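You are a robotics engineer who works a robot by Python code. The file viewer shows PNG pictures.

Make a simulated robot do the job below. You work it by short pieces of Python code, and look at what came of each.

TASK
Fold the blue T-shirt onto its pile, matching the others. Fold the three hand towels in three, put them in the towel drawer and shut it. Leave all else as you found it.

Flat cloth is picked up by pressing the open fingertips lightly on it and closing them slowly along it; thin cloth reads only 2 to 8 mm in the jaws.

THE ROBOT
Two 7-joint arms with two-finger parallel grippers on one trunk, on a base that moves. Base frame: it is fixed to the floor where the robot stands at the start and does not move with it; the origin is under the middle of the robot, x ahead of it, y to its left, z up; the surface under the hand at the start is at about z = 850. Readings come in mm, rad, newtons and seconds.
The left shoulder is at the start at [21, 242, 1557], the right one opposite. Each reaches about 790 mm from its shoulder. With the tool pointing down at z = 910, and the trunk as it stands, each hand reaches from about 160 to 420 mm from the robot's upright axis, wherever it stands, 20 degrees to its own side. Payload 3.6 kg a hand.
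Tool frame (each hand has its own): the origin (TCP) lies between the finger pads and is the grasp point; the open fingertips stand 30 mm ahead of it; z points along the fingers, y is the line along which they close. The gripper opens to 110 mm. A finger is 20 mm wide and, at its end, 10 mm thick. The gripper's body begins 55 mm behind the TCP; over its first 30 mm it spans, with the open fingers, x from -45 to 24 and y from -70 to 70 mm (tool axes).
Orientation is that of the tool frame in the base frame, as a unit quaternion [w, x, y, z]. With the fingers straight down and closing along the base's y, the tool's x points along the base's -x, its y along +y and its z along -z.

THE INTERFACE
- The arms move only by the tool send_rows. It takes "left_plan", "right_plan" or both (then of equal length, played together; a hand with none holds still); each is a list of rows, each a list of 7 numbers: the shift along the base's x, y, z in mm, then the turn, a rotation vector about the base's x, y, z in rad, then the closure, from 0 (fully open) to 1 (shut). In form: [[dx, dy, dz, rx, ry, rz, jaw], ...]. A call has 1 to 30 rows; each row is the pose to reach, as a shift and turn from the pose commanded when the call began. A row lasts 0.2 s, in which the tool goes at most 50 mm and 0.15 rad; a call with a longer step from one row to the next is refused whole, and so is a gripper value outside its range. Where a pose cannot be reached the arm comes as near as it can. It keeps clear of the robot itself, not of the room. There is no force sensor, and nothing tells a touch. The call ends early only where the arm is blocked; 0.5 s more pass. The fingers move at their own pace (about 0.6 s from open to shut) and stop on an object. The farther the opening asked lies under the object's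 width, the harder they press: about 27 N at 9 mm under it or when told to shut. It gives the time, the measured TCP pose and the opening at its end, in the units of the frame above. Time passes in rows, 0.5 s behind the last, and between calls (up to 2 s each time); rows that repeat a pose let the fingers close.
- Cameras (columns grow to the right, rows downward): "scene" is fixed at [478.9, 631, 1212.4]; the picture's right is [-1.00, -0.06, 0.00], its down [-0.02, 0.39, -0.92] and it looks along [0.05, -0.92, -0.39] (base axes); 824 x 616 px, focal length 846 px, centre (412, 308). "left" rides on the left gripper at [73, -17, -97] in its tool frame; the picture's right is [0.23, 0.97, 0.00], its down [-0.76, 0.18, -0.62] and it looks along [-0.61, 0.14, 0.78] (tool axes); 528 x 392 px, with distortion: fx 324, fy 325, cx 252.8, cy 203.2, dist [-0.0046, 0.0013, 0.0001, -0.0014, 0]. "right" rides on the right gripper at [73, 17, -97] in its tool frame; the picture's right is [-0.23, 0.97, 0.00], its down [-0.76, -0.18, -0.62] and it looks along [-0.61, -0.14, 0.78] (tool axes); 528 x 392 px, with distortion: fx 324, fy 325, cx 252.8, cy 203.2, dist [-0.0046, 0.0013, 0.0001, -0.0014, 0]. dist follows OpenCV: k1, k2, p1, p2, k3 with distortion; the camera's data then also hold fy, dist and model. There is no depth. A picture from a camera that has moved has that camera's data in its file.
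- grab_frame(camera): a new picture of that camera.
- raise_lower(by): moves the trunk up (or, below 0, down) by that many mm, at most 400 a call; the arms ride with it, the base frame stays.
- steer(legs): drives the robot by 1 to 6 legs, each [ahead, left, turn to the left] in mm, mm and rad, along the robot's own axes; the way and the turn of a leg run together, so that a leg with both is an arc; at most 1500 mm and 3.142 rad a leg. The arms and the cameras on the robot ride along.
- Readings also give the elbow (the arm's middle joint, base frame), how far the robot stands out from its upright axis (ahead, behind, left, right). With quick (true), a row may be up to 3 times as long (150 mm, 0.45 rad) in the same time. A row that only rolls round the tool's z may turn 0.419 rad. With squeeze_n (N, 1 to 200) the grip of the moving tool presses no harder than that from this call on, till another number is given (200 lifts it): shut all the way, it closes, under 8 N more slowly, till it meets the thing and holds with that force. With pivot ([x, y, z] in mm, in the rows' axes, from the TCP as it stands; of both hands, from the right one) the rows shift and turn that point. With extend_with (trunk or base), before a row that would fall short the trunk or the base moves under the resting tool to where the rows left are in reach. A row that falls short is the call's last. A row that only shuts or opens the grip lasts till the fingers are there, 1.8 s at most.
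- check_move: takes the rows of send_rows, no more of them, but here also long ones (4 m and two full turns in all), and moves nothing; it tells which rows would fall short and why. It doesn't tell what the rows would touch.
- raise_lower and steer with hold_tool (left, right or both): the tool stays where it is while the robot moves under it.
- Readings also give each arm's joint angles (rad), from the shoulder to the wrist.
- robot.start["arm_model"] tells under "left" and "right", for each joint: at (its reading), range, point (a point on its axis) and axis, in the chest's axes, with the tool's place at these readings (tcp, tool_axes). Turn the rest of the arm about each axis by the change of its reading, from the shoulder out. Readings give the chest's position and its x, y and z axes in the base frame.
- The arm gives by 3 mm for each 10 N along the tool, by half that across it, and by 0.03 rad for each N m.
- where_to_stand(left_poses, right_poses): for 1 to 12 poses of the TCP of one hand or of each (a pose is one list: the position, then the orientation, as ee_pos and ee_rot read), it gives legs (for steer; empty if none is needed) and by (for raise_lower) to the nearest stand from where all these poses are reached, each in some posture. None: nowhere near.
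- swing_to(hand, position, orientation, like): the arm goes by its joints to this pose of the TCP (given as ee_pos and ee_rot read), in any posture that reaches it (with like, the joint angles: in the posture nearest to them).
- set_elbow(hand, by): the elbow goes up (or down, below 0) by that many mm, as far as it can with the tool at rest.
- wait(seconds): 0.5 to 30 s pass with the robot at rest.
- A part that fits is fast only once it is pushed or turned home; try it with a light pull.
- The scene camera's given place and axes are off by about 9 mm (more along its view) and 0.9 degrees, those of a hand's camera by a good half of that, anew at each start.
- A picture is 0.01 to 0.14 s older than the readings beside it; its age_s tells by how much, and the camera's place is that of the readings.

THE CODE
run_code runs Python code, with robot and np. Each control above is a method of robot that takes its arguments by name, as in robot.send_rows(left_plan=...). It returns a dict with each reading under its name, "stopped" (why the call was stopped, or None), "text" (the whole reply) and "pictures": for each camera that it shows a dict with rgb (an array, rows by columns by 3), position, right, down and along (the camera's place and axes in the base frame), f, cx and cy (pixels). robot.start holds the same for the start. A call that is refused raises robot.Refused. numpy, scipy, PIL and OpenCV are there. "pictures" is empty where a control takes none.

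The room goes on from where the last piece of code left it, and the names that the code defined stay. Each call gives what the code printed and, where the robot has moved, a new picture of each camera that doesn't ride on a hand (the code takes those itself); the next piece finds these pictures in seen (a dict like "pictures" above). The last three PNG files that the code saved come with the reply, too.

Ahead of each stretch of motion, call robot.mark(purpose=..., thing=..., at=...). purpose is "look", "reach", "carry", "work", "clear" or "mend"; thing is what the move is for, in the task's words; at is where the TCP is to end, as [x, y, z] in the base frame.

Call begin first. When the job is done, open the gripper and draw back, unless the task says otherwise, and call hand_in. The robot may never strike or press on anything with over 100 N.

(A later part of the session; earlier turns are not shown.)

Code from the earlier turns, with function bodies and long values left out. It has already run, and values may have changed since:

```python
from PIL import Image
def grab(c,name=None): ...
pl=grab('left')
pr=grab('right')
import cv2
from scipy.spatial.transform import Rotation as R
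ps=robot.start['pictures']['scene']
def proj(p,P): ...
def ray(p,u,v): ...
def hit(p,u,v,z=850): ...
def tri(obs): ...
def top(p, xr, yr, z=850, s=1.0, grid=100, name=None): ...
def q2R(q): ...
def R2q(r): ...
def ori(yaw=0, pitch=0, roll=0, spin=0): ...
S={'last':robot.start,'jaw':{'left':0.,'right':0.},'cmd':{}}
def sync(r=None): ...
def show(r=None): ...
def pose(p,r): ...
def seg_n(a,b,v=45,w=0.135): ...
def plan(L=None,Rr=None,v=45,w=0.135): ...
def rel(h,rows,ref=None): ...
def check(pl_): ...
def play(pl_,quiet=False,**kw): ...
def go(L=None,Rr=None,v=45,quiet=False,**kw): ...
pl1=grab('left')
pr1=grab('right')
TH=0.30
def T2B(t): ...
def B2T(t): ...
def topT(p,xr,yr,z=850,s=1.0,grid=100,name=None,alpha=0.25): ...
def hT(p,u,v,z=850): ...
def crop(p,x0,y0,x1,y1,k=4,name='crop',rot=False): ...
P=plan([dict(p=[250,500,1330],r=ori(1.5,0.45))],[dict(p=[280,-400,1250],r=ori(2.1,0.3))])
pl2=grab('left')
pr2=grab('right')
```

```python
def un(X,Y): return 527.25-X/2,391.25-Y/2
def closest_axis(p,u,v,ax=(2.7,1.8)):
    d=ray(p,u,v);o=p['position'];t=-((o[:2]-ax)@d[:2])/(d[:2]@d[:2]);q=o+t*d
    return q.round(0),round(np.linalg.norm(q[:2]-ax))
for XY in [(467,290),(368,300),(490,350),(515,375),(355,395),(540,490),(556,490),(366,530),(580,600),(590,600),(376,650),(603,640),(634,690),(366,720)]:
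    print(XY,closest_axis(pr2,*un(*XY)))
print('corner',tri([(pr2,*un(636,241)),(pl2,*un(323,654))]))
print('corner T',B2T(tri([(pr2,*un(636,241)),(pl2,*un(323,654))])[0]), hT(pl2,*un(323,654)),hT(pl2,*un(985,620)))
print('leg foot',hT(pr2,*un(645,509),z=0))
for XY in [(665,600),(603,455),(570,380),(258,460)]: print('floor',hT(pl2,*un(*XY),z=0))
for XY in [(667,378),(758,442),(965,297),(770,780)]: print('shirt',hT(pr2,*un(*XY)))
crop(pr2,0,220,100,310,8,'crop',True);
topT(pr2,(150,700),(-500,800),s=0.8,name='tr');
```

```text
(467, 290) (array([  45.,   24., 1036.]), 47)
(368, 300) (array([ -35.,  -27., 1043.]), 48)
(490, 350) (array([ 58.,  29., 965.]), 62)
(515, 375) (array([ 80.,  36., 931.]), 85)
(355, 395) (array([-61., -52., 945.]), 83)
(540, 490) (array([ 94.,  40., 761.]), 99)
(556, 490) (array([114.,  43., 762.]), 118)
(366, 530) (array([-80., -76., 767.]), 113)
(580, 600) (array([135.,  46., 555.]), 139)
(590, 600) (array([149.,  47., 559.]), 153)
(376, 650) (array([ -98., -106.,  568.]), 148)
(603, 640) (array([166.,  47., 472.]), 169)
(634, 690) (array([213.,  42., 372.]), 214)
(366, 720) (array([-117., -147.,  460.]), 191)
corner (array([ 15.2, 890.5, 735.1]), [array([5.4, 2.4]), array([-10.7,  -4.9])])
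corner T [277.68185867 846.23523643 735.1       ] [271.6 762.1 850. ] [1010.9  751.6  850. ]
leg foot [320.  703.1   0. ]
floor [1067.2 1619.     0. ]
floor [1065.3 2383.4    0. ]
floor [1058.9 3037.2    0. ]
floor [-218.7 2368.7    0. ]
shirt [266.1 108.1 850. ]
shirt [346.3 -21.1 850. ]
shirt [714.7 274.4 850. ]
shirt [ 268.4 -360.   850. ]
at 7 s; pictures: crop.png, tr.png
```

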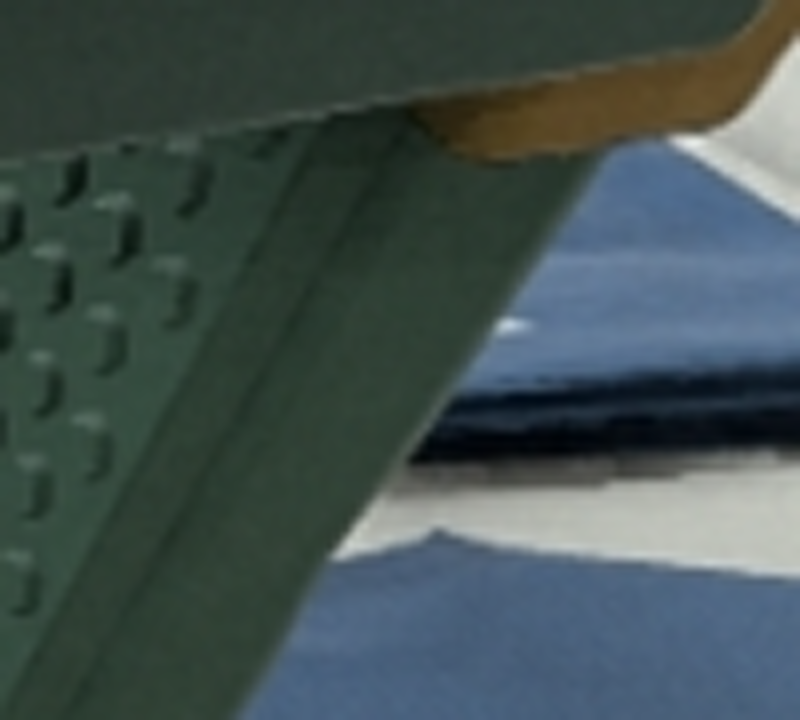

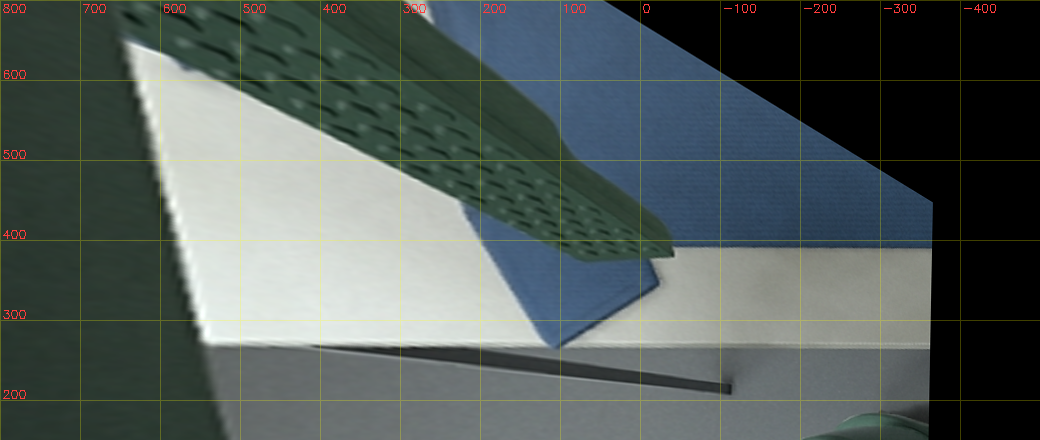

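```python
def cm1(h,p,r):
    return robot.check_move(**{h+'_plan':rel(h,[(np.array(p,float),r,0)])})['text']
for z in (900,1100,1250):
  for pit in (0.7,1.5):
    for d in (700,760,800,840,880,920):
        t=cm1('left',[d,200,z],ori(0,pit))
        print(z,pit,d,t[-190:].replace('\n',' '))
```

```text
900 0.7 700 arm is stretched; short by 178.0 mm and 0.401 rad; the last pose is in reach with the trunk moved by -350.0 mm; with extend_with the robot looks for a place from which the rows are in reach)
900 0.7 760 arm is stretched; short by 228.0 mm and 0.471 rad; the last pose is in reach with the trunk moved by -450.0 mm; with extend_with the robot looks for a place from which the rows are in reach)
900 0.7 800 arm is stretched; short by 264.0 mm and 0.524 rad; the last pose is in reach with the trunk moved by -500.0 mm; with extend_with the robot looks for a place from which the rows are in reach)
900 0.7 840 arm is stretched; short by 300.0 mm and 0.576 rad; the last pose is in reach with the trunk moved by -600.0 mm; with extend_with the robot looks for a place from which the rows are in reach)
900 0.7 880 arm is stretched; short by 337.0 mm and 0.628 rad; the last pose is in reach with the trunk moved by -600.0 mm; with extend_with the robot looks for a place from which the rows are in reach)
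900 0.7 920 he last pose from here; it does with the base 300.0 mm ahead and 0.0 to the left and the trunk moved by -300.0; with extend_with the robot looks for a place from which the rows are in reach)
900 1.5 700 arm is stretched; short by 202.0 mm and 0.524 rad; the last pose is in reach with the trunk moved by -350.0 mm; with extend_with the robot looks for a place from which the rows are in reach)
900 1.5 760 arm is stretched; short by 241.0 mm and 0.576 rad; the last pose is in reach with the trunk moved by -400.0 mm; with extend_with the robot looks for a place from which the rows are in reach)
900 1.5 800 arm is stretched; short by 270.0 mm and 0.628 rad; the last pose is in reach with the trunk moved by -450.0 mm; with extend_with the robot looks for a place from which the rows are in reach)
900 1.5 840 arm is stretched; short by 301.0 mm and 0.681 rad; the last pose is in reach with the trunk moved by -500.0 mm; with extend_with the robot looks for a place from which the rows are in reach)
900 1.5 880 arm is stretched; short by 332.0 mm and 0.716 rad; the last pose is in reach with the trunk moved by -550.0 mm; with extend_with the robot looks for a place from which the rows are in reach)
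900 1.5 920  arm is stretched; short by 365.0 mm and 0.75 rad; the last pose is in reach with the trunk moved by -650.0 mm; with extend_with the robot looks for a place from which the rows are in reach)
1100 0.7 700  arm is stretched; short by 43.0 mm and 0.105 rad; the last pose is in reach with the trunk moved by -200.0 mm; with extend_with the robot looks for a place from which the rows are in reach)
1100 0.7 760 arm is stretched; short by 106.0 mm and 0.244 rad; the last pose is in reach with the trunk moved by -250.0 mm; with extend_with the robot looks for a place from which the rows are in reach)
1100 0.7 800 arm is stretched; short by 148.0 mm and 0.349 rad; the last pose is in reach with the trunk moved by -400.0 mm; with extend_with the robot looks for a place from which the rows are in reach)
1100 0.7 840 he last pose from here; it does with the base 200.0 mm ahead and 0.0 to the left and the trunk moved by -150.0; with extend_with the robot looks for a place from which the rows are in reach)
1100 0.7 880 he last pose from here; it does with the base 200.0 mm ahead and 0.0 to the left and the trunk moved by -150.0; with extend_with the robot looks for a place from which the rows are in reach)
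1100 0.7 920 he last pose from here; it does with the base 200.0 mm ahead and 0.0 to the left and the trunk moved by -300.0; with extend_with the robot looks for a place from which the rows are in reach)
1100 1.5 700  at the shoulder); short by 60.0 mm and 0.175 rad; the last pose is in reach with the trunk moved by -200.0 mm; with extend_with the robot looks for a place from which the rows are in reach)
1100 1.5 760 arm is stretched; short by 108.0 mm and 0.314 rad; the last pose is in reach with the trunk moved by -300.0 mm; with extend_with the robot looks for a place from which the rows are in reach)
1100 1.5 800 arm is stretched; short by 142.0 mm and 0.367 rad; the last pose is in reach with the trunk moved by -350.0 mm; with extend_with the robot looks for a place from which the rows are in reach)
1100 1.5 840 arm is stretched; short by 178.0 mm and 0.436 rad; the last pose is in reach with the trunk moved by -450.0 mm; with extend_with the robot looks for a place from which the rows are in reach)
1100 1.5 880 arm is stretched; short by 214.0 mm and 0.524 rad; the last pose is in reach with the trunk moved by -550.0 mm; with extend_with the robot looks for a place from which the rows are in reach)
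1100 1.5 920 arm is stretched; short by 253.0 mm and 0.593 rad; the last pose is in reach with the trunk moved by -550.0 mm; with extend_with the robot looks for a place from which the rows are in reach)
1250 0.7 700 every row is in reach
1250 0.7 760  arm is stretched; short by 44.0 mm and 0.105 rad; the last pose is in reach with the trunk moved by -250.0 mm; with extend_with the robot looks for a place from which the rows are in reach)
1250 0.7 800 he last pose from here; it does with the base 100.0 mm ahead and 0.0 to the left and the trunk moved by -150.0; with extend_with the robot looks for a place from which the rows are in reach)
1250 0.7 840 ad; no clear posture reaches the last pose from here; it does with the base 200.0 mm ahead and 0.0 to the left; with extend_with the robot looks for a place from which the rows are in reach)
1250 0.7 880 he last pose from here; it does with the base 200.0 mm ahead and 0.0 to the left and the trunk moved by -150.0; with extend_with the robot looks for a place from which the rows are in reach)
1250 0.7 920 ad; no clear posture reaches the last pose from here; it does with the base 300.0 mm ahead and 0.0 to the left; with extend_with the robot looks for a place from which the rows are in reach)
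1250 1.5 700 every row is in reach
1250 1.5 760 he arm is stretched; short by 23.0 mm and 0.07 rad; the last pose is in reach with the trunk moved by -50.0 mm; with extend_with the robot looks for a place from which the rows are in reach)
1250 1.5 800  arm is stretched; short by 64.0 mm and 0.175 rad; the last pose is in reach with the trunk moved by -150.0 mm; with extend_with the robot looks for a place from which the rows are in reach)
1250 1.5 840 arm is stretched; short by 103.0 mm and 0.262 rad; the last pose is in reach with the trunk moved by -300.0 mm; with extend_with the robot looks for a place from which the rows are in reach)
1250 1.5 880 he last pose from here; it does with the base 100.0 mm ahead and 0.0 to the left and the trunk moved by -300.0; with extend_with the robot looks for a place from which the rows are in reach)
1250 1.5 920 he last pose from here; it does with the base 200.0 mm ahead and 0.0 to the left and the trunk moved by -150.0; with extend_with the robot looks for a place from which the rows are in reach)
at 7 s; pictures: scene
```

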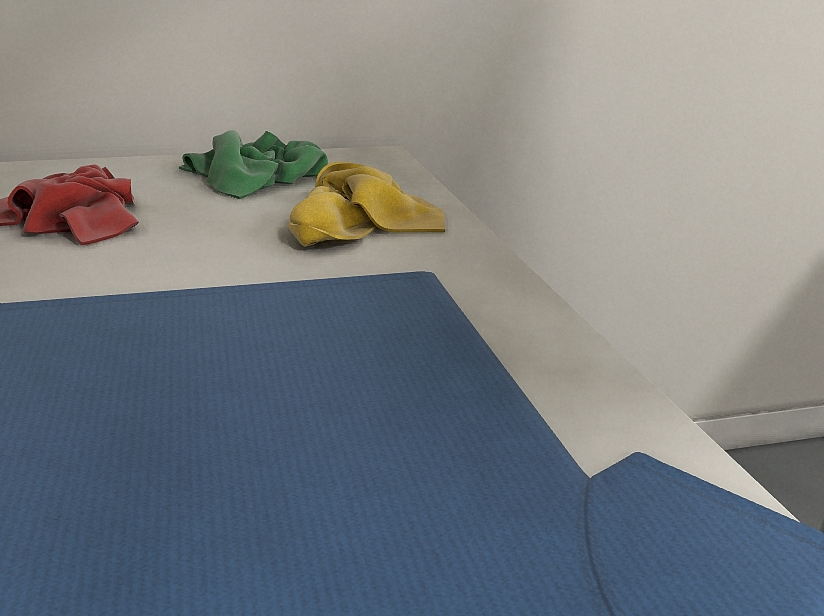

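```python
def bluemask(p,k=4):
    im=cv2.resize(np.ascontiguousarray(p['rgb']),None,fx=k,fy=k,interpolation=cv2.INTER_CUBIC).astype(np.float32)
    b=(im[...,2]-im[...,0])
    thr=0.5*np.percentile(b[b>15],50)
    return (cv2.GaussianBlur(b,(0,0),k*0.5)>thr).astype(np.uint8)
for nm,p in dict(ps=ps,pl=pl,pr=pr,pl1=pl1,pr1=pr1,pr2=pr2).items():
    m=bluemask(p);cs,_=cv2.findContours(m,cv2.RETR_EXTERNAL,cv2.CHAIN_APPROX_NONE)
    for c in cs:
        if cv2.contourArea(c)<8000: continue
        a=(cv2.approxPolyDP(c,7,True)[:,0]+0.5)/4-0.5
        print(nm,[(tuple(x.round(1).tolist()),tuple(hT(p,*x)[:2].round().tolist())) for x in a])
```

```text
ps [((823.4, 532.1), (260.0, 72.0)), ((639.6, 452.4), (333.0, -49.0)), ((634.4, 452.9), (337.0, -50.0)), ((588.4, 477.9), (387.0, -26.0)), ((429.6, 272.6), (388.0, -481.0)), ((-0.4, 303.6), (882.0, -501.0)), ((-0.4, 615.4), (787.0, 22.0)), ((823.4, 615.4), (313.0, 139.0))]
pl [((526.1, 251.6), (675.0, 354.0)), ((521.4, 254.9), (681.0, 351.0)), ((487.9, 314.1), (819.0, 359.0)), ((493.4, 332.9), (878.0, 390.0)), ((515.4, 366.6), (1008.0, 483.0)), ((527.4, 366.1), (1008.0, 506.0)), ((527.4, 320.4), (843.0, 432.0)), ((518.1, 320.6), (842.0, 416.0)), ((520.4, 315.6), (828.0, 414.0)), ((527.4, 310.9), (815.0, 419.0))]
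pl [((-0.4, 62.9), (400.0, -201.0)), ((-0.4, 215.6), (563.0, -294.0)), ((10.4, 216.1), (565.0, -282.0)), ((51.9, 172.1), (510.0, -206.0)), ((70.6, 148.1), (483.0, -175.0)), ((75.6, 144.4), (480.0, -168.0)), ((91.1, 143.9), (480.0, -153.0)), ((110.6, 118.9), (456.0, -124.0)), ((122.4, 115.9), (454.0, -112.0)), ((135.9, 121.1), (460.0, -102.0)), ((135.4, 157.4), (499.0, -114.0)), ((90.9, 239.4), (609.0, -203.0)), ((94.9, 243.4), (616.0, -200.0)), ((382.9, 288.4), (738.0, 179.0)), ((383.6, 284.1), (728.0, 179.0)), ((351.9, 200.4), (572.0, 115.0)), ((366.9, 170.1), (532.0, 126.0)), ((378.4, 171.1), (534.0, 138.0)), ((385.1, 175.6), (540.0, 146.0)), ((400.6, 204.4), (582.0, 172.0)), ((417.1, 214.1), (598.0, 194.0)), ((450.9, 268.4), (701.0, 265.0)), ((454.9, 247.4), (659.0, 258.0)), ((462.6, 230.4), (629.0, 258.0)), ((478.4, 209.6), (596.0, 265.0)), ((500.6, 190.6), (570.0, 280.0)), ((493.6, 179.6), (554.0, 266.0)), ((492.4, 170.4), (542.0, 260.0)), ((494.4, 67.9), (434.0, 221.0)), ((478.6, -0.4), (382.0, 189.0)), ((215.4, -0.4), (368.0, -12.0)), ((236.4, 40.1), (397.0, 0.0)), ((232.9, 43.9), (400.0, -3.0))]
pr [((367.9, 136.4), (384.0, -324.0)), ((274.9, 181.6), (386.0, -423.0)), ((320.4, 253.1), (508.0, -423.0)), ((417.9, 236.1), (537.0, -313.0)), ((370.9, 154.6), (404.0, -328.0))]
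pr [((190.1, 73.9), (257.0, -433.0)), ((186.1, 70.4), (254.0, -434.0)), ((94.9, 130.1), (254.0, -539.0)), ((77.1, 144.9), (256.0, -565.0)), ((81.9, 147.6), (261.0, -564.0)), ((189.9, 79.4), (261.0, -436.0))]
pr [((526.9, 60.9), (383.0, -194.0)), ((403.4, 120.6), (385.0, -292.0)), ((416.4, 137.1), (407.0, -286.0)), ((434.1, 137.6), (416.0, -272.0)), ((454.6, 161.6), (453.0, -260.0)), ((507.1, 213.1), (550.0, -220.0)), ((518.1, 214.6), (559.0, -210.0)), ((527.4, 222.9), (578.0, -202.0))]
pl1 [((404.4, 130.1), (645.0, 620.0)), ((394.6, 113.4), (624.0, 569.0)), ((393.6, 103.9), (608.0, 550.0)), ((375.9, 100.9), (620.0, 513.0)), ((362.1, 94.9), (623.0, 479.0)), ((337.4, 73.1), (610.0, 405.0)), ((297.9, 77.4), (654.0, 343.0)), ((286.9, 90.1), (688.0, 338.0)), ((235.6, 177.6), (971.0, 352.0)), ((270.9, 193.9), (980.0, 465.0)), ((320.4, 210.1), (969.0, 626.0)), ((394.1, 144.4), (686.0, 630.0))]
pl1 [((-0.4, 49.6), (881.0, -194.0)), ((105.6, 94.9), (883.0, 5.0)), ((106.6, 98.1), (890.0, 8.0)), ((96.6, 107.6), (926.0, -8.0)), ((96.9, 111.6), (936.0, -7.0)), ((107.4, 121.1), (951.0, 18.0)), ((117.1, 116.4), (927.0, 36.0)), ((134.6, 120.4), (918.0, 74.0)), ((135.6, 148.4), (1001.0, 93.0)), ((142.6, 154.4), (1012.0, 113.0)), ((149.4, 154.1), (1003.0, 128.0)), ((204.4, 128.4), (861.0, 222.0)), ((246.4, 96.1), (741.0, 271.0)), ((257.1, 91.9), (721.0, 286.0)), ((259.6, 70.6), (678.0, 269.0)), ((268.1, 52.4), (639.0, 266.0)), ((284.4, 32.6), (594.0, 275.0)), ((298.9, 23.1), (569.0, 289.0)), ((298.6, -0.4), (538.0, 269.0)), ((-0.4, -0.4), (780.0, -186.0))]
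pr1 [((212.1, -0.4), (482.0, -429.0)), ((273.6, 149.9), (874.0, -428.0)), ((367.4, 124.1), (876.0, -185.0)), ((370.4, 112.4), (840.0, -176.0)), ((384.6, 108.6), (841.0, -143.0)), ((400.4, 115.1), (876.0, -106.0)), ((434.4, 105.9), (877.0, -28.0)), ((427.1, 122.4), (928.0, -39.0)), ((473.4, 130.1), (1004.0, 83.0)), ((527.4, 82.4), (885.0, 172.0)), ((527.4, -0.4), (676.0, 106.0))]
pr2 [((42.6, 257.1), (766.0, 364.0)), ((25.9, 257.1), (813.0, 358.0)), ((17.4, 261.6), (854.0, 385.0)), ((8.1, 261.1), (878.0, 378.0)), ((19.1, 258.4), (837.0, 364.0)), ((-0.1, 259.1), (893.0, 362.0)), ((-0.4, 282.1), (1002.0, 538.0)), ((14.6, 290.9), (1002.0, 627.0)), ((22.6, 290.6), (975.0, 629.0)), ((41.9, 262.6), (788.0, 402.0))]
pr2 [((194.6, 201.6), (264.0, 106.0)), ((148.9, 170.1), (345.0, -22.0)), ((136.9, 173.4), (373.0, -12.0)), ((136.4, 176.9), (378.0, -1.0)), ((146.1, 196.4), (375.0, 74.0)), ((134.1, 227.4), (444.0, 215.0)), ((139.4, 227.6), (431.0, 218.0)), ((189.9, 206.4), (278.0, 126.0))]
pr2 [((-0.4, -0.4), (448.0, -365.0)), ((-0.4, 237.1), (813.0, 230.0)), ((45.6, 242.4), (711.0, 272.0)), ((59.1, 237.9), (663.0, 251.0)), ((76.9, 209.1), (556.0, 113.0)), ((92.1, 201.6), (507.0, 85.0)), ((110.1, 170.9), (426.0, -24.0)), ((122.9, 163.6), (393.0, -46.0)), ((45.9, -0.4), (390.0, -364.0))]
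at 7 s; pictures: none, as the robot has not moved
```

```python
from scipy.optimize import least_squares
def corr(p,x):
    q=dict(p);A=np.stack([p['right'],p['down'],p['along']],1)
    U,_,Vt=np.linalg.svd(A);A=U@Vt
    q['position']=np.array(p['position'])+A@x[:3]
    A2=A@R.from_rotvec(x[3:6]).as_matrix()
    q['right'],q['down'],q['along']=A2.T;return q
# landmarks; symmetric shirt model: centre u0, angle a
OBS=[('scene',ps,'hem-',(431.5,272.0)),('scene',ps,'pit-',(589,478)),('scene',ps,'cuff-',(637.5,451.5)),
('left',pl,'pit-',(236.5,42.5)),('left',pl,'seam-',(494.8,73)),('left',pl,'neck-',(501,190)),
('right',pr,'hem-',(274.6,181.6)),
('left',pl1,'pit+',(107.5,95.8)),('left',pl1,'cuff+',(94.5,110)),('left',pl1,'tip+',(145.5,156)),('left',pl1,'neck+',(258,92.5)),('left',pl1,'neck-',(299.8,23.3)),('left',pl1,'seam+',(208.5,126)),
('right',pr1,'hem+',(273.6,150.6)),('right',pr1,'pit+',(435.2,105.7)),('right',pr1,'cuff+',(426.3,122.6)),('right',pr1,'tip+',(473.6,130.6)),
('right',pr2,'tip-',(195,201.8)),('right',pr2,'cuff-',(148.8,169.8)),('right',pr2,'neck+',(45.2,243)),]
names=['hem','pit','cuff','tip','seam','neck']
x0=np.r_[np.zeros(18),0,636,0,[245,-425,245,-5,290,-25,370,105,205,220,75,280]]
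def LM(x,n):
    i=names.index(n[:-1]);w,l=x[21+2*i:23+2*i];s=1 if n[-1]=='+' else -1
    if n[:-1]=='hem': pass
    return T2B([x[19]+s*w-x[20]*l,l+x[20]*s*w,852+x[18]])
ci={'scene':0,'left':6,'right':12}
def res(x):
    r=[]
    for c,p,n,uv in OBS: r+=list((proj(corr(p,x[ci[c]:ci[c]+6]),LM(x,n))-uv)/1.2)
    r+=list(x[0:3]/6)+list(x[3:6]/0.011)
    for k in (6,12): r+=list(x[k:k+3]/4)+list(x[k+3:k+6]/0.006)
    r.append(x[18]/4)
    return np.array(r)
f=least_squares(res,x0,x_scale='jac');x=f.x
np.set_printoptions(suppress=True,precision=3,linewidth=160)
print(x[:18].reshape(3,6),x[18:21]);print(res(x)[:40].reshape(-1,2).T*1.2)
for n in names: print(n,B2T(LM(x,n+'-')).round(),B2T(LM(x,n+'+')).round())
CAL={c:x[k:k+6].copy() for c,k in ci.items()}
cl,cl1,cl2=[corr(p,CAL['left']) for p in (pl,pl1,pl2)]
cr,cr1,cr2=[corr(p,CAL['right']) for p in (pr,pr1,pr2)]
for z in (870,880,890,900):
    print(z,[hT(cl1,*uv,z=z)[:2].round().tolist() for uv in [(297,77),(337.8,72.5),(394.5,103.5),(405,131),(320.5,211.5),(235.5,177.5)]])
print('pl2 far corners',[[hT(cl2,*un(*uv),z=z)[:2].round().tolist() for uv in [(738,752),(1040,720)]] for z in (870,880,890,900)])
print('pr2 base of pile',hT(cr2,20,262.5),hT(cr2,40,262.3))
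crop(pl2,0,0,180,60,6,'crop',True);
```

```text
[[-0.261  3.137  4.586 -0.021  0.011  0.006]
 [-1.641 -3.864 -6.639  0.004 -0.008 -0.005]
 [ 2.089  1.284 -9.098  0.002  0.005  0.005]] [ -5.543 637.963  -0.007]
[[ 0.456 -0.388  0.099  0.42  -0.415  0.303  0.068 -0.933 -0.45  -1.189  0.79  -0.336  1.049 -0.689  1.781 -0.458  0.916 -0.507  0.037 -0.933]
 [ 0.549 -0.95   0.728 -0.187 -0.241  0.358  0.278  0.542 -0.19   0.577 -0.63  -0.626  0.218 -0.216 -0.162  0.026  0.11   0.188 -0.518  0.309]]
hem [ 391. -420.  846.] [ 879. -423.  846.]
pit [391.  -3. 846.] [884.  -7. 846.]
cuff [341. -23. 846.] [934. -27. 846.]
tip [260. 110. 846.] [1018.  105.  846.]
seam [431. 221. 846.] [848. 218. 846.]
neck [564. 279. 846.] [716. 278. 846.]
870 [[640.0, 322.0], [596.0, 385.0], [594.0, 524.0], [633.0, 593.0], [948.0, 598.0], [946.0, 332.0]]
880 [[636.0, 319.0], [593.0, 380.0], [591.0, 518.0], [628.0, 585.0], [938.0, 591.0], [937.0, 328.0]]
890 [[632.0, 316.0], [589.0, 376.0], [587.0, 511.0], [624.0, 578.0], [929.0, 583.0], [927.0, 325.0]]
900 [[628.0, 313.0], [586.0, 372.0], [584.0, 505.0], [620.0, 570.0], [919.0, 575.0], [918.0, 322.0]]
pl2 far corners [[[640.0, 603.0], [952.0, 603.0]], [[634.0, 597.0], [940.0, 597.0]], [[629.0, 591.0], [929.0, 591.0]], [[624.0, 584.0], [918.0, 585.0]]]
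pr2 base of pile [843.1 384.6 850. ] [785.7 391.7 850. ]
at 7 s; pictures: crop.png
```

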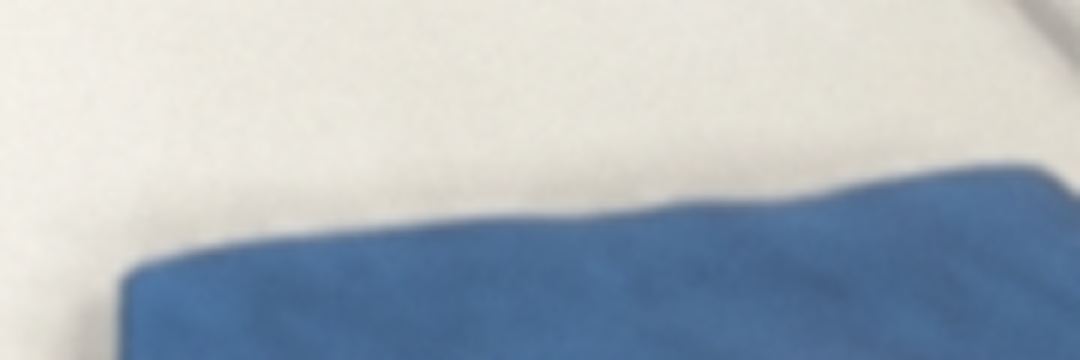

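```python
def tool2base(r,h,pt): return np.array(r[h+'_ee_pos'])+q2R(r[h+'_ee_rot']).apply(pt)
def drawpts(p,pts,box,k=6):
    im=crop(p,*box,k,None)
    for P_ in pts:
        u,v=proj(p,P_);cv2.circle(im,(int((u-box[0]+.5)*k),int((v-box[1]+.5)*k)),3,(255,0,0),-1)
    return im
ims=[]
for h,p in(('left',pl1),('right',pr1)):
    pp=pl2 if h=='left' else pr2
    pts=[tool2base(S['last'],h,[a,b,30]) for a in(10,-10) for b in(-55,55,-65,65)]
    print(h,[proj(pp,q).round(1).tolist() for q in pts])
    q=dict(pp);q['rgb']=(255*(p['rgb']/255.)**0.6).astype(np.uint8)
    ims.append(np.hstack([drawpts(q,pts,(85,100,175,220)),drawpts(q,pts,(335,100,425,220))]))
Image.fromarray(ims[0]).save('a.png');Image.fromarray(ims[1]).save('b.png')
def res2(x):
    r=res(x);r[-1]=x[18]/30;return r
f=least_squares(res2,x0,x_scale='jac');x=f.x
print(x[:18].reshape(3,6),x[18:21],f.cost);print(np.sqrt(np.diag(np.linalg.inv(f.jac.T@f.jac)))[18])
for n in names: print(n,B2T(LM(x,n+'-')).round(),B2T(LM(x,n+'+')).round())
```

```text
left [[131.0, 111.6], [377.5, 164.1], [105.6, 106.2], [397.2, 168.4], [131.0, 153.4], [358.9, 197.8], [107.8, 148.9], [377.4, 201.5]]
right [[130.6, 161.5], [378.9, 109.0], [110.6, 165.8], [404.3, 103.6], [149.1, 195.7], [378.5, 151.2], [130.4, 199.4], [401.7, 146.7]]
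[[-0.705  5.591  3.31  -0.023  0.01   0.009]
 [-1.095 -5.35  -3.965  0.004 -0.008 -0.005]
 [ 2.162 -0.008 -7.829  0.004  0.004  0.005]] [-10.21  639.542  -0.007] 14.365206959848587
3.7098264879751786
hem [ 392. -420.  842.] [ 881. -424.  842.]
pit [392.  -3. 842.] [887.  -7. 842.]
cuff [342. -23. 842.] [936. -27. 842.]
tip [261. 111. 842.] [1020.  106.  842.]
seam [432. 223. 842.] [850. 220. 842.]
neck [565. 281. 842.] [718. 279. 842.]
at 7 s; pictures: a.png, b.png
```

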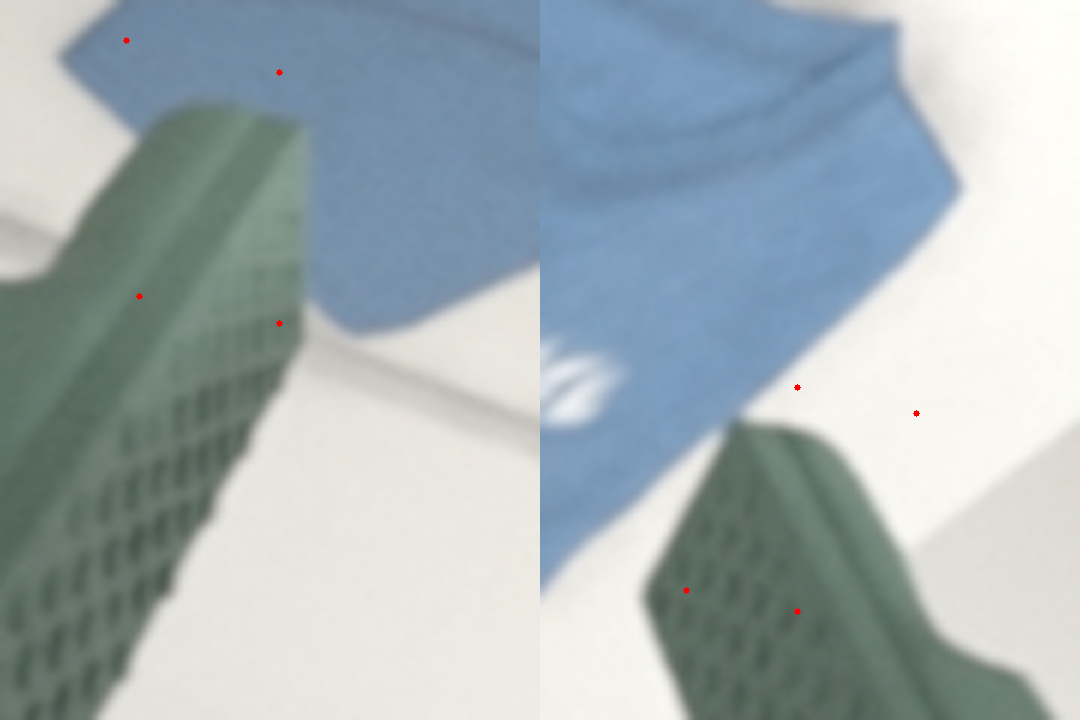

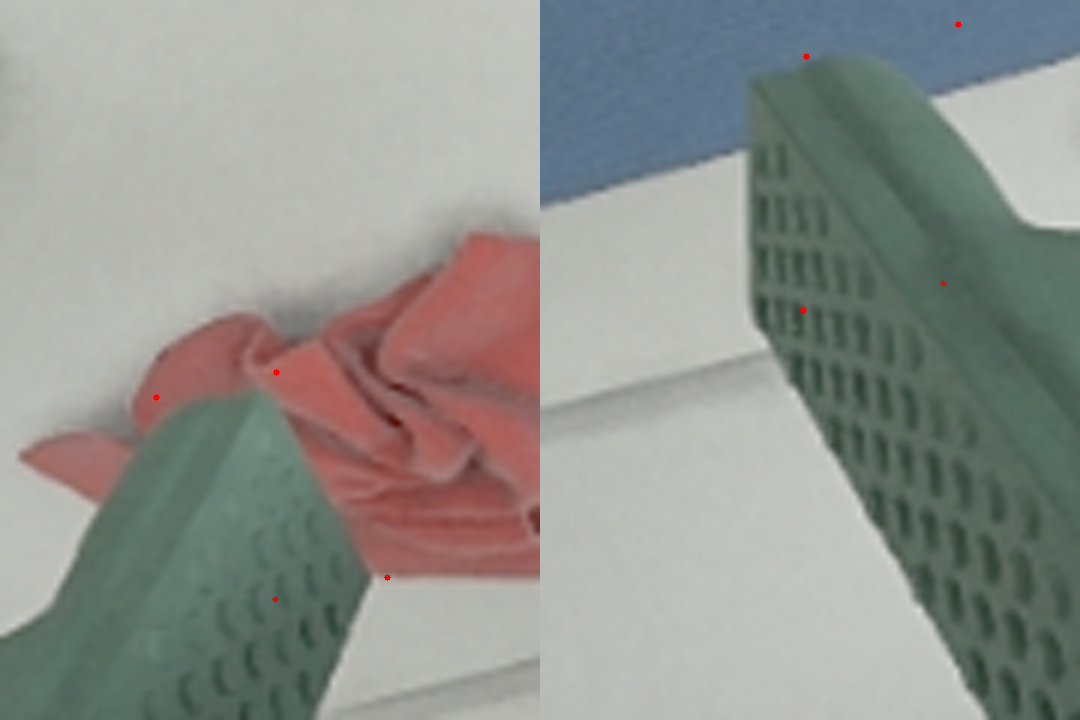

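```python
CAL={c:x[k:k+6].copy() for c,k in ci.items()}
def TP(u,v,z): return T2B(np.array([u,v,z],float))
def oT(yaw=0,pitch=0,roll=0,spin=0): return ori(TH+yaw,pitch,roll,spin)
def W(u,v,z,r=None,**k):
    d=dict(p=TP(u,v,z),**k)
    if r is not None: d['r']=r
    return d
def J(w): return 1-w/110
def showT(r=None):
    r=r or S['last'];b=r['robot x, y, heading']
    print('t',r['time'],'stopped',r['stopped'],'| baseT',B2T(b[:2]).round(),round(b[2]-TH,3),'chestT',B2T(r['chest position']).round(),'bow',round(-np.arcsin(r['chest axes'][0][2]),3))
    for h in('left','right'): print('  ',h,B2T(r[h+'_ee_pos']).round(1),'w',r[h+'_gripper_width'],'elbow',B2T(r[h+'_elbow']).round(),np.round(r[h+'_joint angles'],2))
show=showT
def leg_to(u,v,yaw=0,frm=None):
    b=frm or S['last']['robot x, y, heading'];d=T2B([u,v])-np.array(b[:2]);c,s=np.cos(b[2]),np.sin(b[2])
    d=np.array([c*d[0]+s*d[1],-s*d[0]+c*d[1]]);th=TH+yaw-b[2]
    if abs(th)>1e-3:
        V=np.array([[np.sin(th),-(1-np.cos(th))],[1-np.cos(th),np.sin(th)]])/th;d=np.linalg.solve(V,d)
    return [float(d[0]),float(d[1]),float(th)]
def drive(*goals,**kw):
    legs=[];frm=None
    for g in goals:
        legs.append(leg_to(*g,frm=frm));frm=list(T2B(g[:2]))+[TH+(g[2] if len(g)>2 else 0)]
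    r=robot.steer(legs=legs,**kw);sync(r);show(r);return r
def trunk(by,**kw):
    r=robot.raise_lower(by=by,**kw);sync(r);show(r);return r
def cam(c,name=None,k=2):
    p=corr(robot.grab_frame(camera=c)['pictures'][c],CAL[c])
    if name: crop(p,0,0,p['rgb'].shape[1],p['rgb'].shape[0],k,name,c!='scene')
    return p
robot.mark(purpose='reach',thing='blue T-shirt: near sleeve and hem corner',at=TP(298,85,980).tolist())
P=plan([dict(p=[428,245,1330],r=ori())],[dict(p=[533,-230,1330],r=ori())]);check(P);play(P)
drive((-130,-160,0))
trunk(-350)
a=cam('left','left');b=cam('right','right')
```

```text
16 rows: every row is in reach
t 11.0 stopped None | baseT [3. 1.] -0.298 chestT [   0.   -1. 1558.] bow 0.002
   left [ 480.6  107.1 1330.5] w 110.0 elbow [ 357.  363. 1466.] [ 1.11  0.82 -1.08  1.85  2.1  -2.24  1.72]
   right [ 440.7 -376.8 1330.3] w 110.0 elbow [ 163. -461. 1513.] [ 1.39  0.59 -1.38  1.3   2.05 -1.97  1.34]
t 13.5 stopped None | baseT [-136. -160.] -0.008 chestT [-133. -161. 1558.] bow 0.002
   left [ 294.7   82.1 1330.5] w 110.0 elbow [ 102.  292. 1466.] [ 1.1   0.82 -1.07  1.85  2.1  -2.24  1.72]
   right [ 397.2 -392.8 1329.7] w 110.0 elbow [ 157. -553. 1513.] [ 1.39  0.59 -1.38  1.3   2.05 -1.97  1.34]
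t 18.5 stopped None | baseT [-136. -160.] -0.008 chestT [ -87. -160. 1209.] bow 0.129
   left [295.2  83.4 980.4] w 110.0 elbow [ 131.  322. 1172.] [ 1.51  0.97 -1.46  2.04  2.08 -1.92  1.68]
   right [ 397.7 -391.8  980.5] w 110.0 elbow [ 182. -587. 1174.] [ 1.56  0.72 -1.48  1.56  2.08 -1.9   1.46]
at 18 s; pictures: scene, left.png, right.png
```

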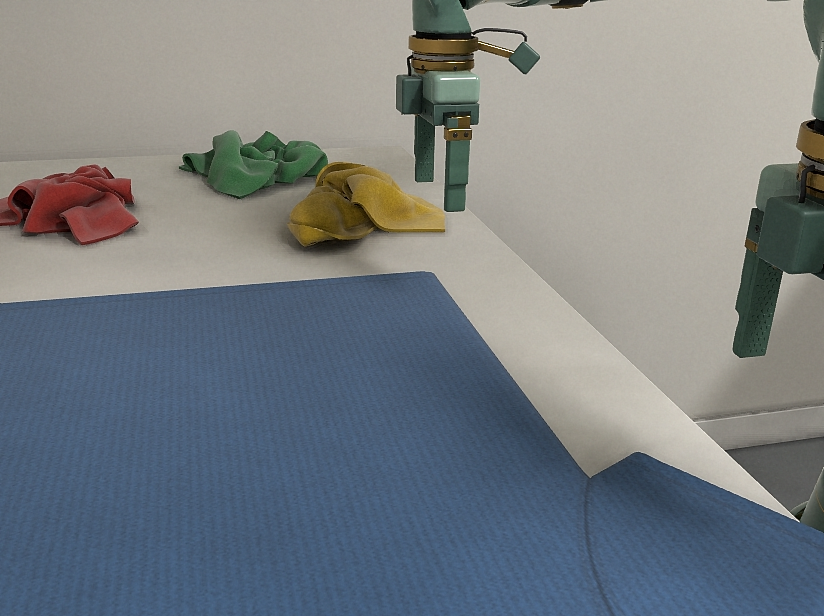

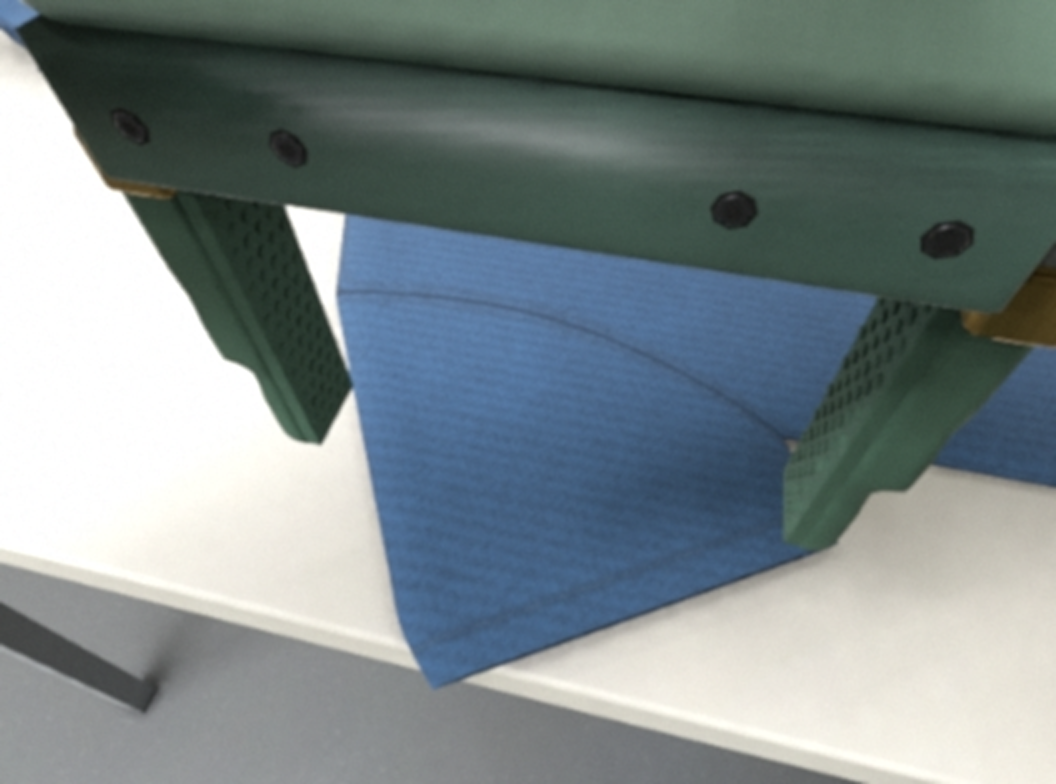

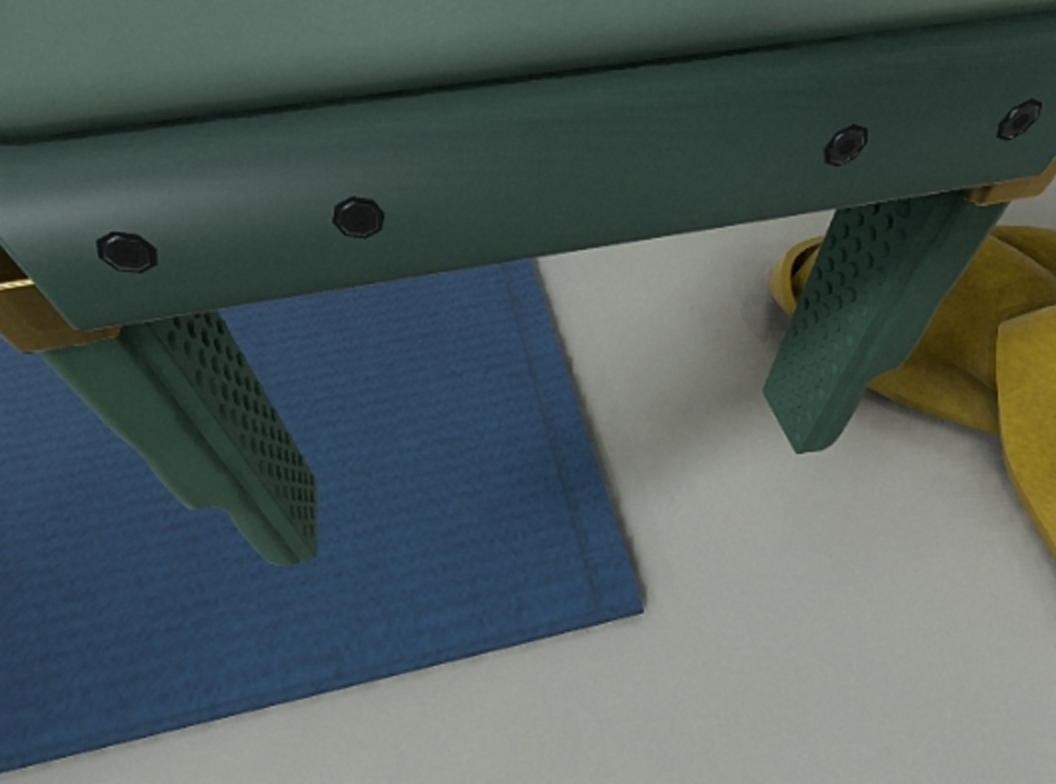

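```python
for z in (842,847,852):
    print(z,'tip',hT(a,*un(436,687),z),'seam',hT(a,*un(338,292),z),'pit',hT(a,*un(793,443),z),'edge',hT(a,*un(200,594),z),hT(a,*un(900,762),z),'hem',hT(b,*un(644,612),z),hT(b,*un(0,771),z))
sc=corr(seen['scene'],CAL['scene'])
pts=[tool2base(S['last'],h,[a_,b_,30]) for h in('left','right') for a_ in(10,-10) for b_ in(-55,55,-65,65)]
Image.fromarray(np.hstack([drawpts(sc,pts,(400,130,490,230)),drawpts(sc,pts,(720,280,810,380))])).save('a.png')
print(B2T(tri([(b,*un(644,612)),(cr,274.6,181.6),(sc,431.5,272)])[0]))
print(B2T(tri([(a,*un(338,292)),(cl,494.8,73)])[0]))
print(B2T(tri([(a,*un(793,443)),(cl,236.5,42.5),(sc,589,478)])[0]))
```

```text
842 tip [260.8 109.7 842. ] seam [427.3 219.4 842. ] pit [386.7  -8.  842. ] edge [271.2 203.7 842. ] [272.5 -40.1 842. ] hem [ 391.4 -421.1  842. ] [ 392.4 -201.2  842. ]
847 tip [259.8 108.8 847. ] seam [422.8 216.1 847. ] pit [383.1  -6.5 847. ] edge [270.1 200.7 847. ] [271.3 -38.  847. ] hem [ 390. -420.  847.] [ 390.9 -204.7  847. ]
852 tip [258.9 107.7 852. ] seam [418.4 212.8 852. ] pit [379.5  -5.  852. ] edge [269.  197.8 852. ] [270.1 -35.7 852. ] hem [ 388.6 -418.9  852. ] [ 389.4 -208.2  852. ]
[ 392.326 -420.941  842.4  ]
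[434.853 226.823 835.   ]
[390.838  -6.49  838.5  ]
at 18 s; pictures: a.png
```

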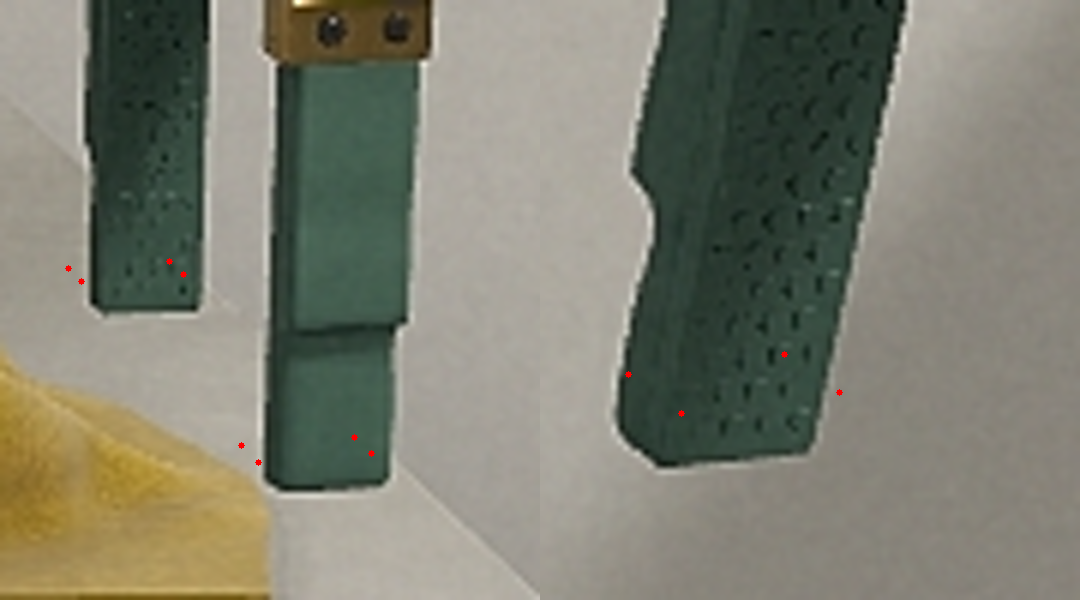

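```python
robot.mark(purpose='reach',thing='blue T-shirt: near sleeve and hem corner',at=TP(298,85,872).tolist())
go([W(298,85,895,oT(),j=J(44)),W(298,85,876,v=10)],[W(404,-387,895,oT(),j=J(44)),W(404,-387,876,v=10)])
a=cam('left','left');b=cam('right','right')
```

```text
Traceback (most recent call last):
  File "code17", line 2, in <module>
    go([W(298,85,895,oT(),j=J(44)),W(298,85,876,v=10)],[W(404,-387,895,oT(),j=J(44)),W(404,-387,876,v=10)])
                                   ~^^^^^^^^^^^^^^^^^
TypeError: W() got multiple values for argument 'v'
at 18 s; pictures: none, as the robot has not moved
```

```python
def W(u_,v_,z_,r=None,**k):
    d=dict(p=TP(u_,v_,z_),**k)
    if r is not None: d['r']=r
    return d
go([W(298,85,895,oT(),j=J(44)),W(298,85,876,v=10)],[W(404,-387,895,oT(),j=J(44)),W(404,-387,876,v=10)])
a=cam('left','left');b=cam('right','right')
```

```text
off left [-0.1 -0.4  5. ] 0.009
  off right [-0.4 -0.1  3.4] 0.004
t 19.6 stopped None | baseT [-136. -160.] -0.008 chestT [ -89. -160. 1210.] bow 0.127
   left [297.8  84.7 881. ] w 43.9 elbow [ 126.  313. 1122.] [ 1.26  0.93 -1.48  1.94  1.75 -1.7   1.54]
   right [ 403.6 -386.9  879.4] w 43.7 elbow [ 183. -566. 1120.] [ 1.35  0.64 -1.48  1.42  1.83 -1.7   1.3 ]
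at 20 s; pictures: scene, left.png, right.png
```

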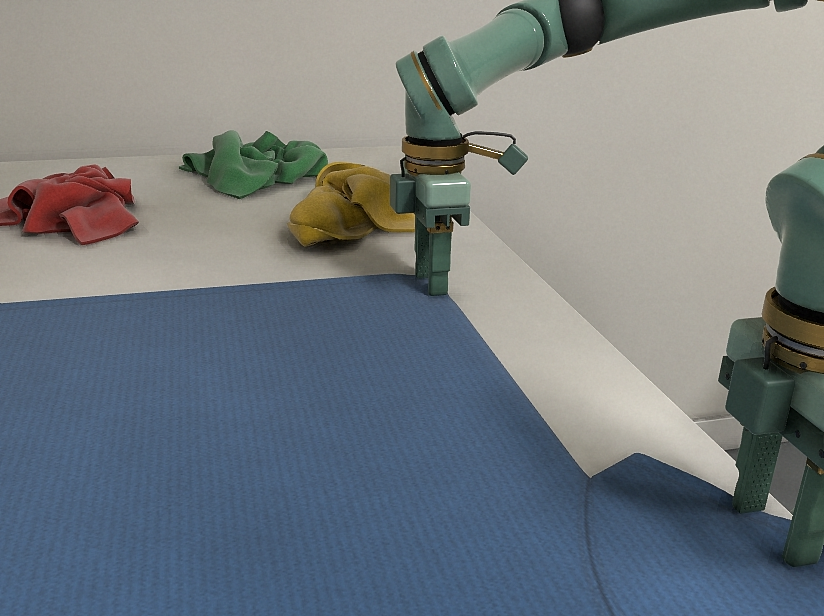

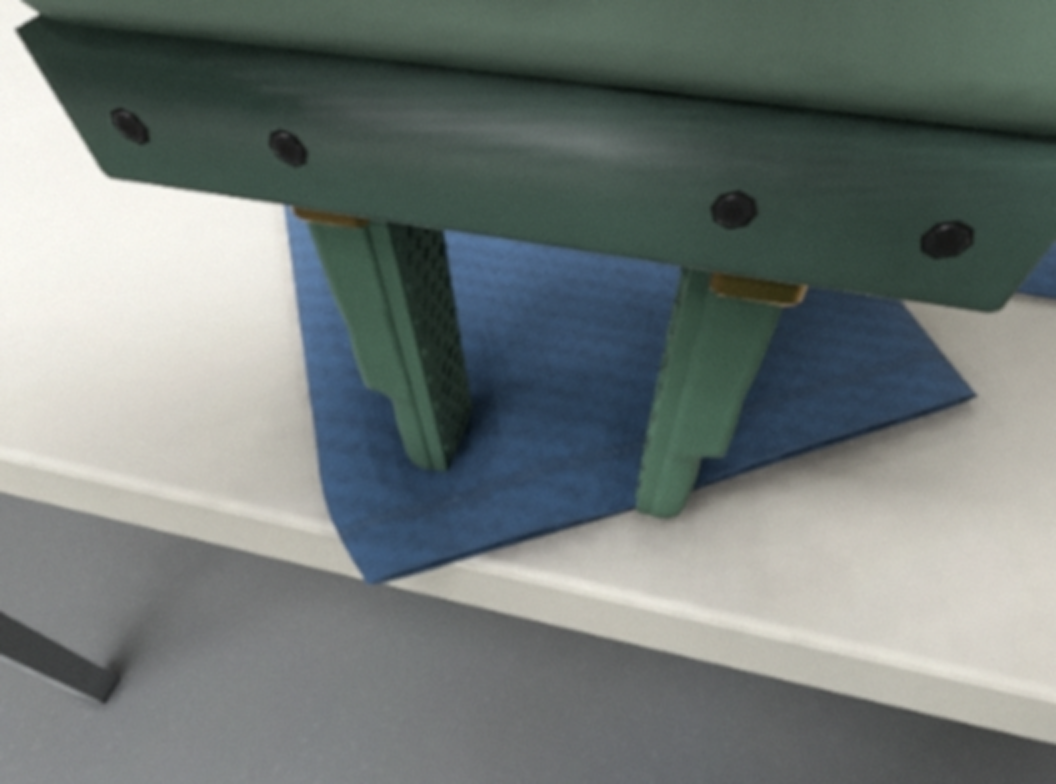

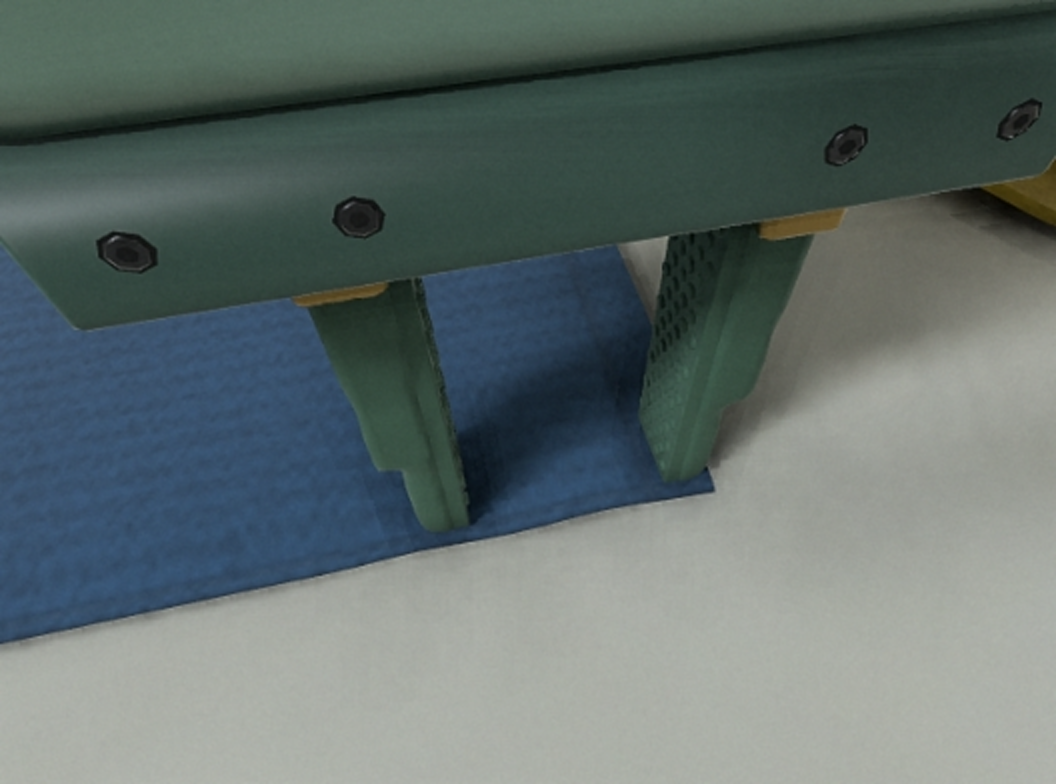

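```python
go([W(298,85,878,j=1,n=8),dict(n=1)],[W(404,-387,877,j=1,n=8),dict(n=1)])
a=cam('left');b=cam('right')
go([W(298,85,905,v=15)],[W(404,-387,905,v=15)])
a2=cam('left');b2=cam('right')
def pair(ps_,name='pair',k=1.3):
    ims=[crop(p,0,0,528,392,k,None,True) for p in ps_]
    rows=[np.hstack(ims[i:i+2]) for i in range(0,len(ims),2)]
    Image.fromarray(np.vstack(rows)).save(name+'.png')
pair([a,b,a2,b2])
```

```text
off left [ 0.3 -0.8  3.2] 0.006
t 23.5 stopped None | baseT [-136. -160.] -0.008 chestT [ -88. -160. 1210.] bow 0.128
   left [298.1  84.2 881.2] w 4.1 elbow [ 126.  314. 1122.] [ 1.27  0.93 -1.48  1.94  1.76 -1.71  1.55]
   right [ 404.2 -386.6  879.4] w 3.8 elbow [ 183. -566. 1119.] [ 1.36  0.64 -1.48  1.42  1.83 -1.7   1.3 ]
t 25.1 stopped None | baseT [-136. -160.] -0.008 chestT [ -87. -160. 1209.] bow 0.129
   left [297.8  84.2 905.4] w 4.1 elbow [ 127.  317. 1134.] [ 1.32  0.94 -1.47  1.97  1.83 -1.76  1.58]
   right [ 403.8 -386.8  904.5] w 3.8 elbow [ 183. -572. 1133.] [ 1.4   0.66 -1.47  1.47  1.89 -1.76  1.34]
at 25 s; pictures: scene, pair.png
```

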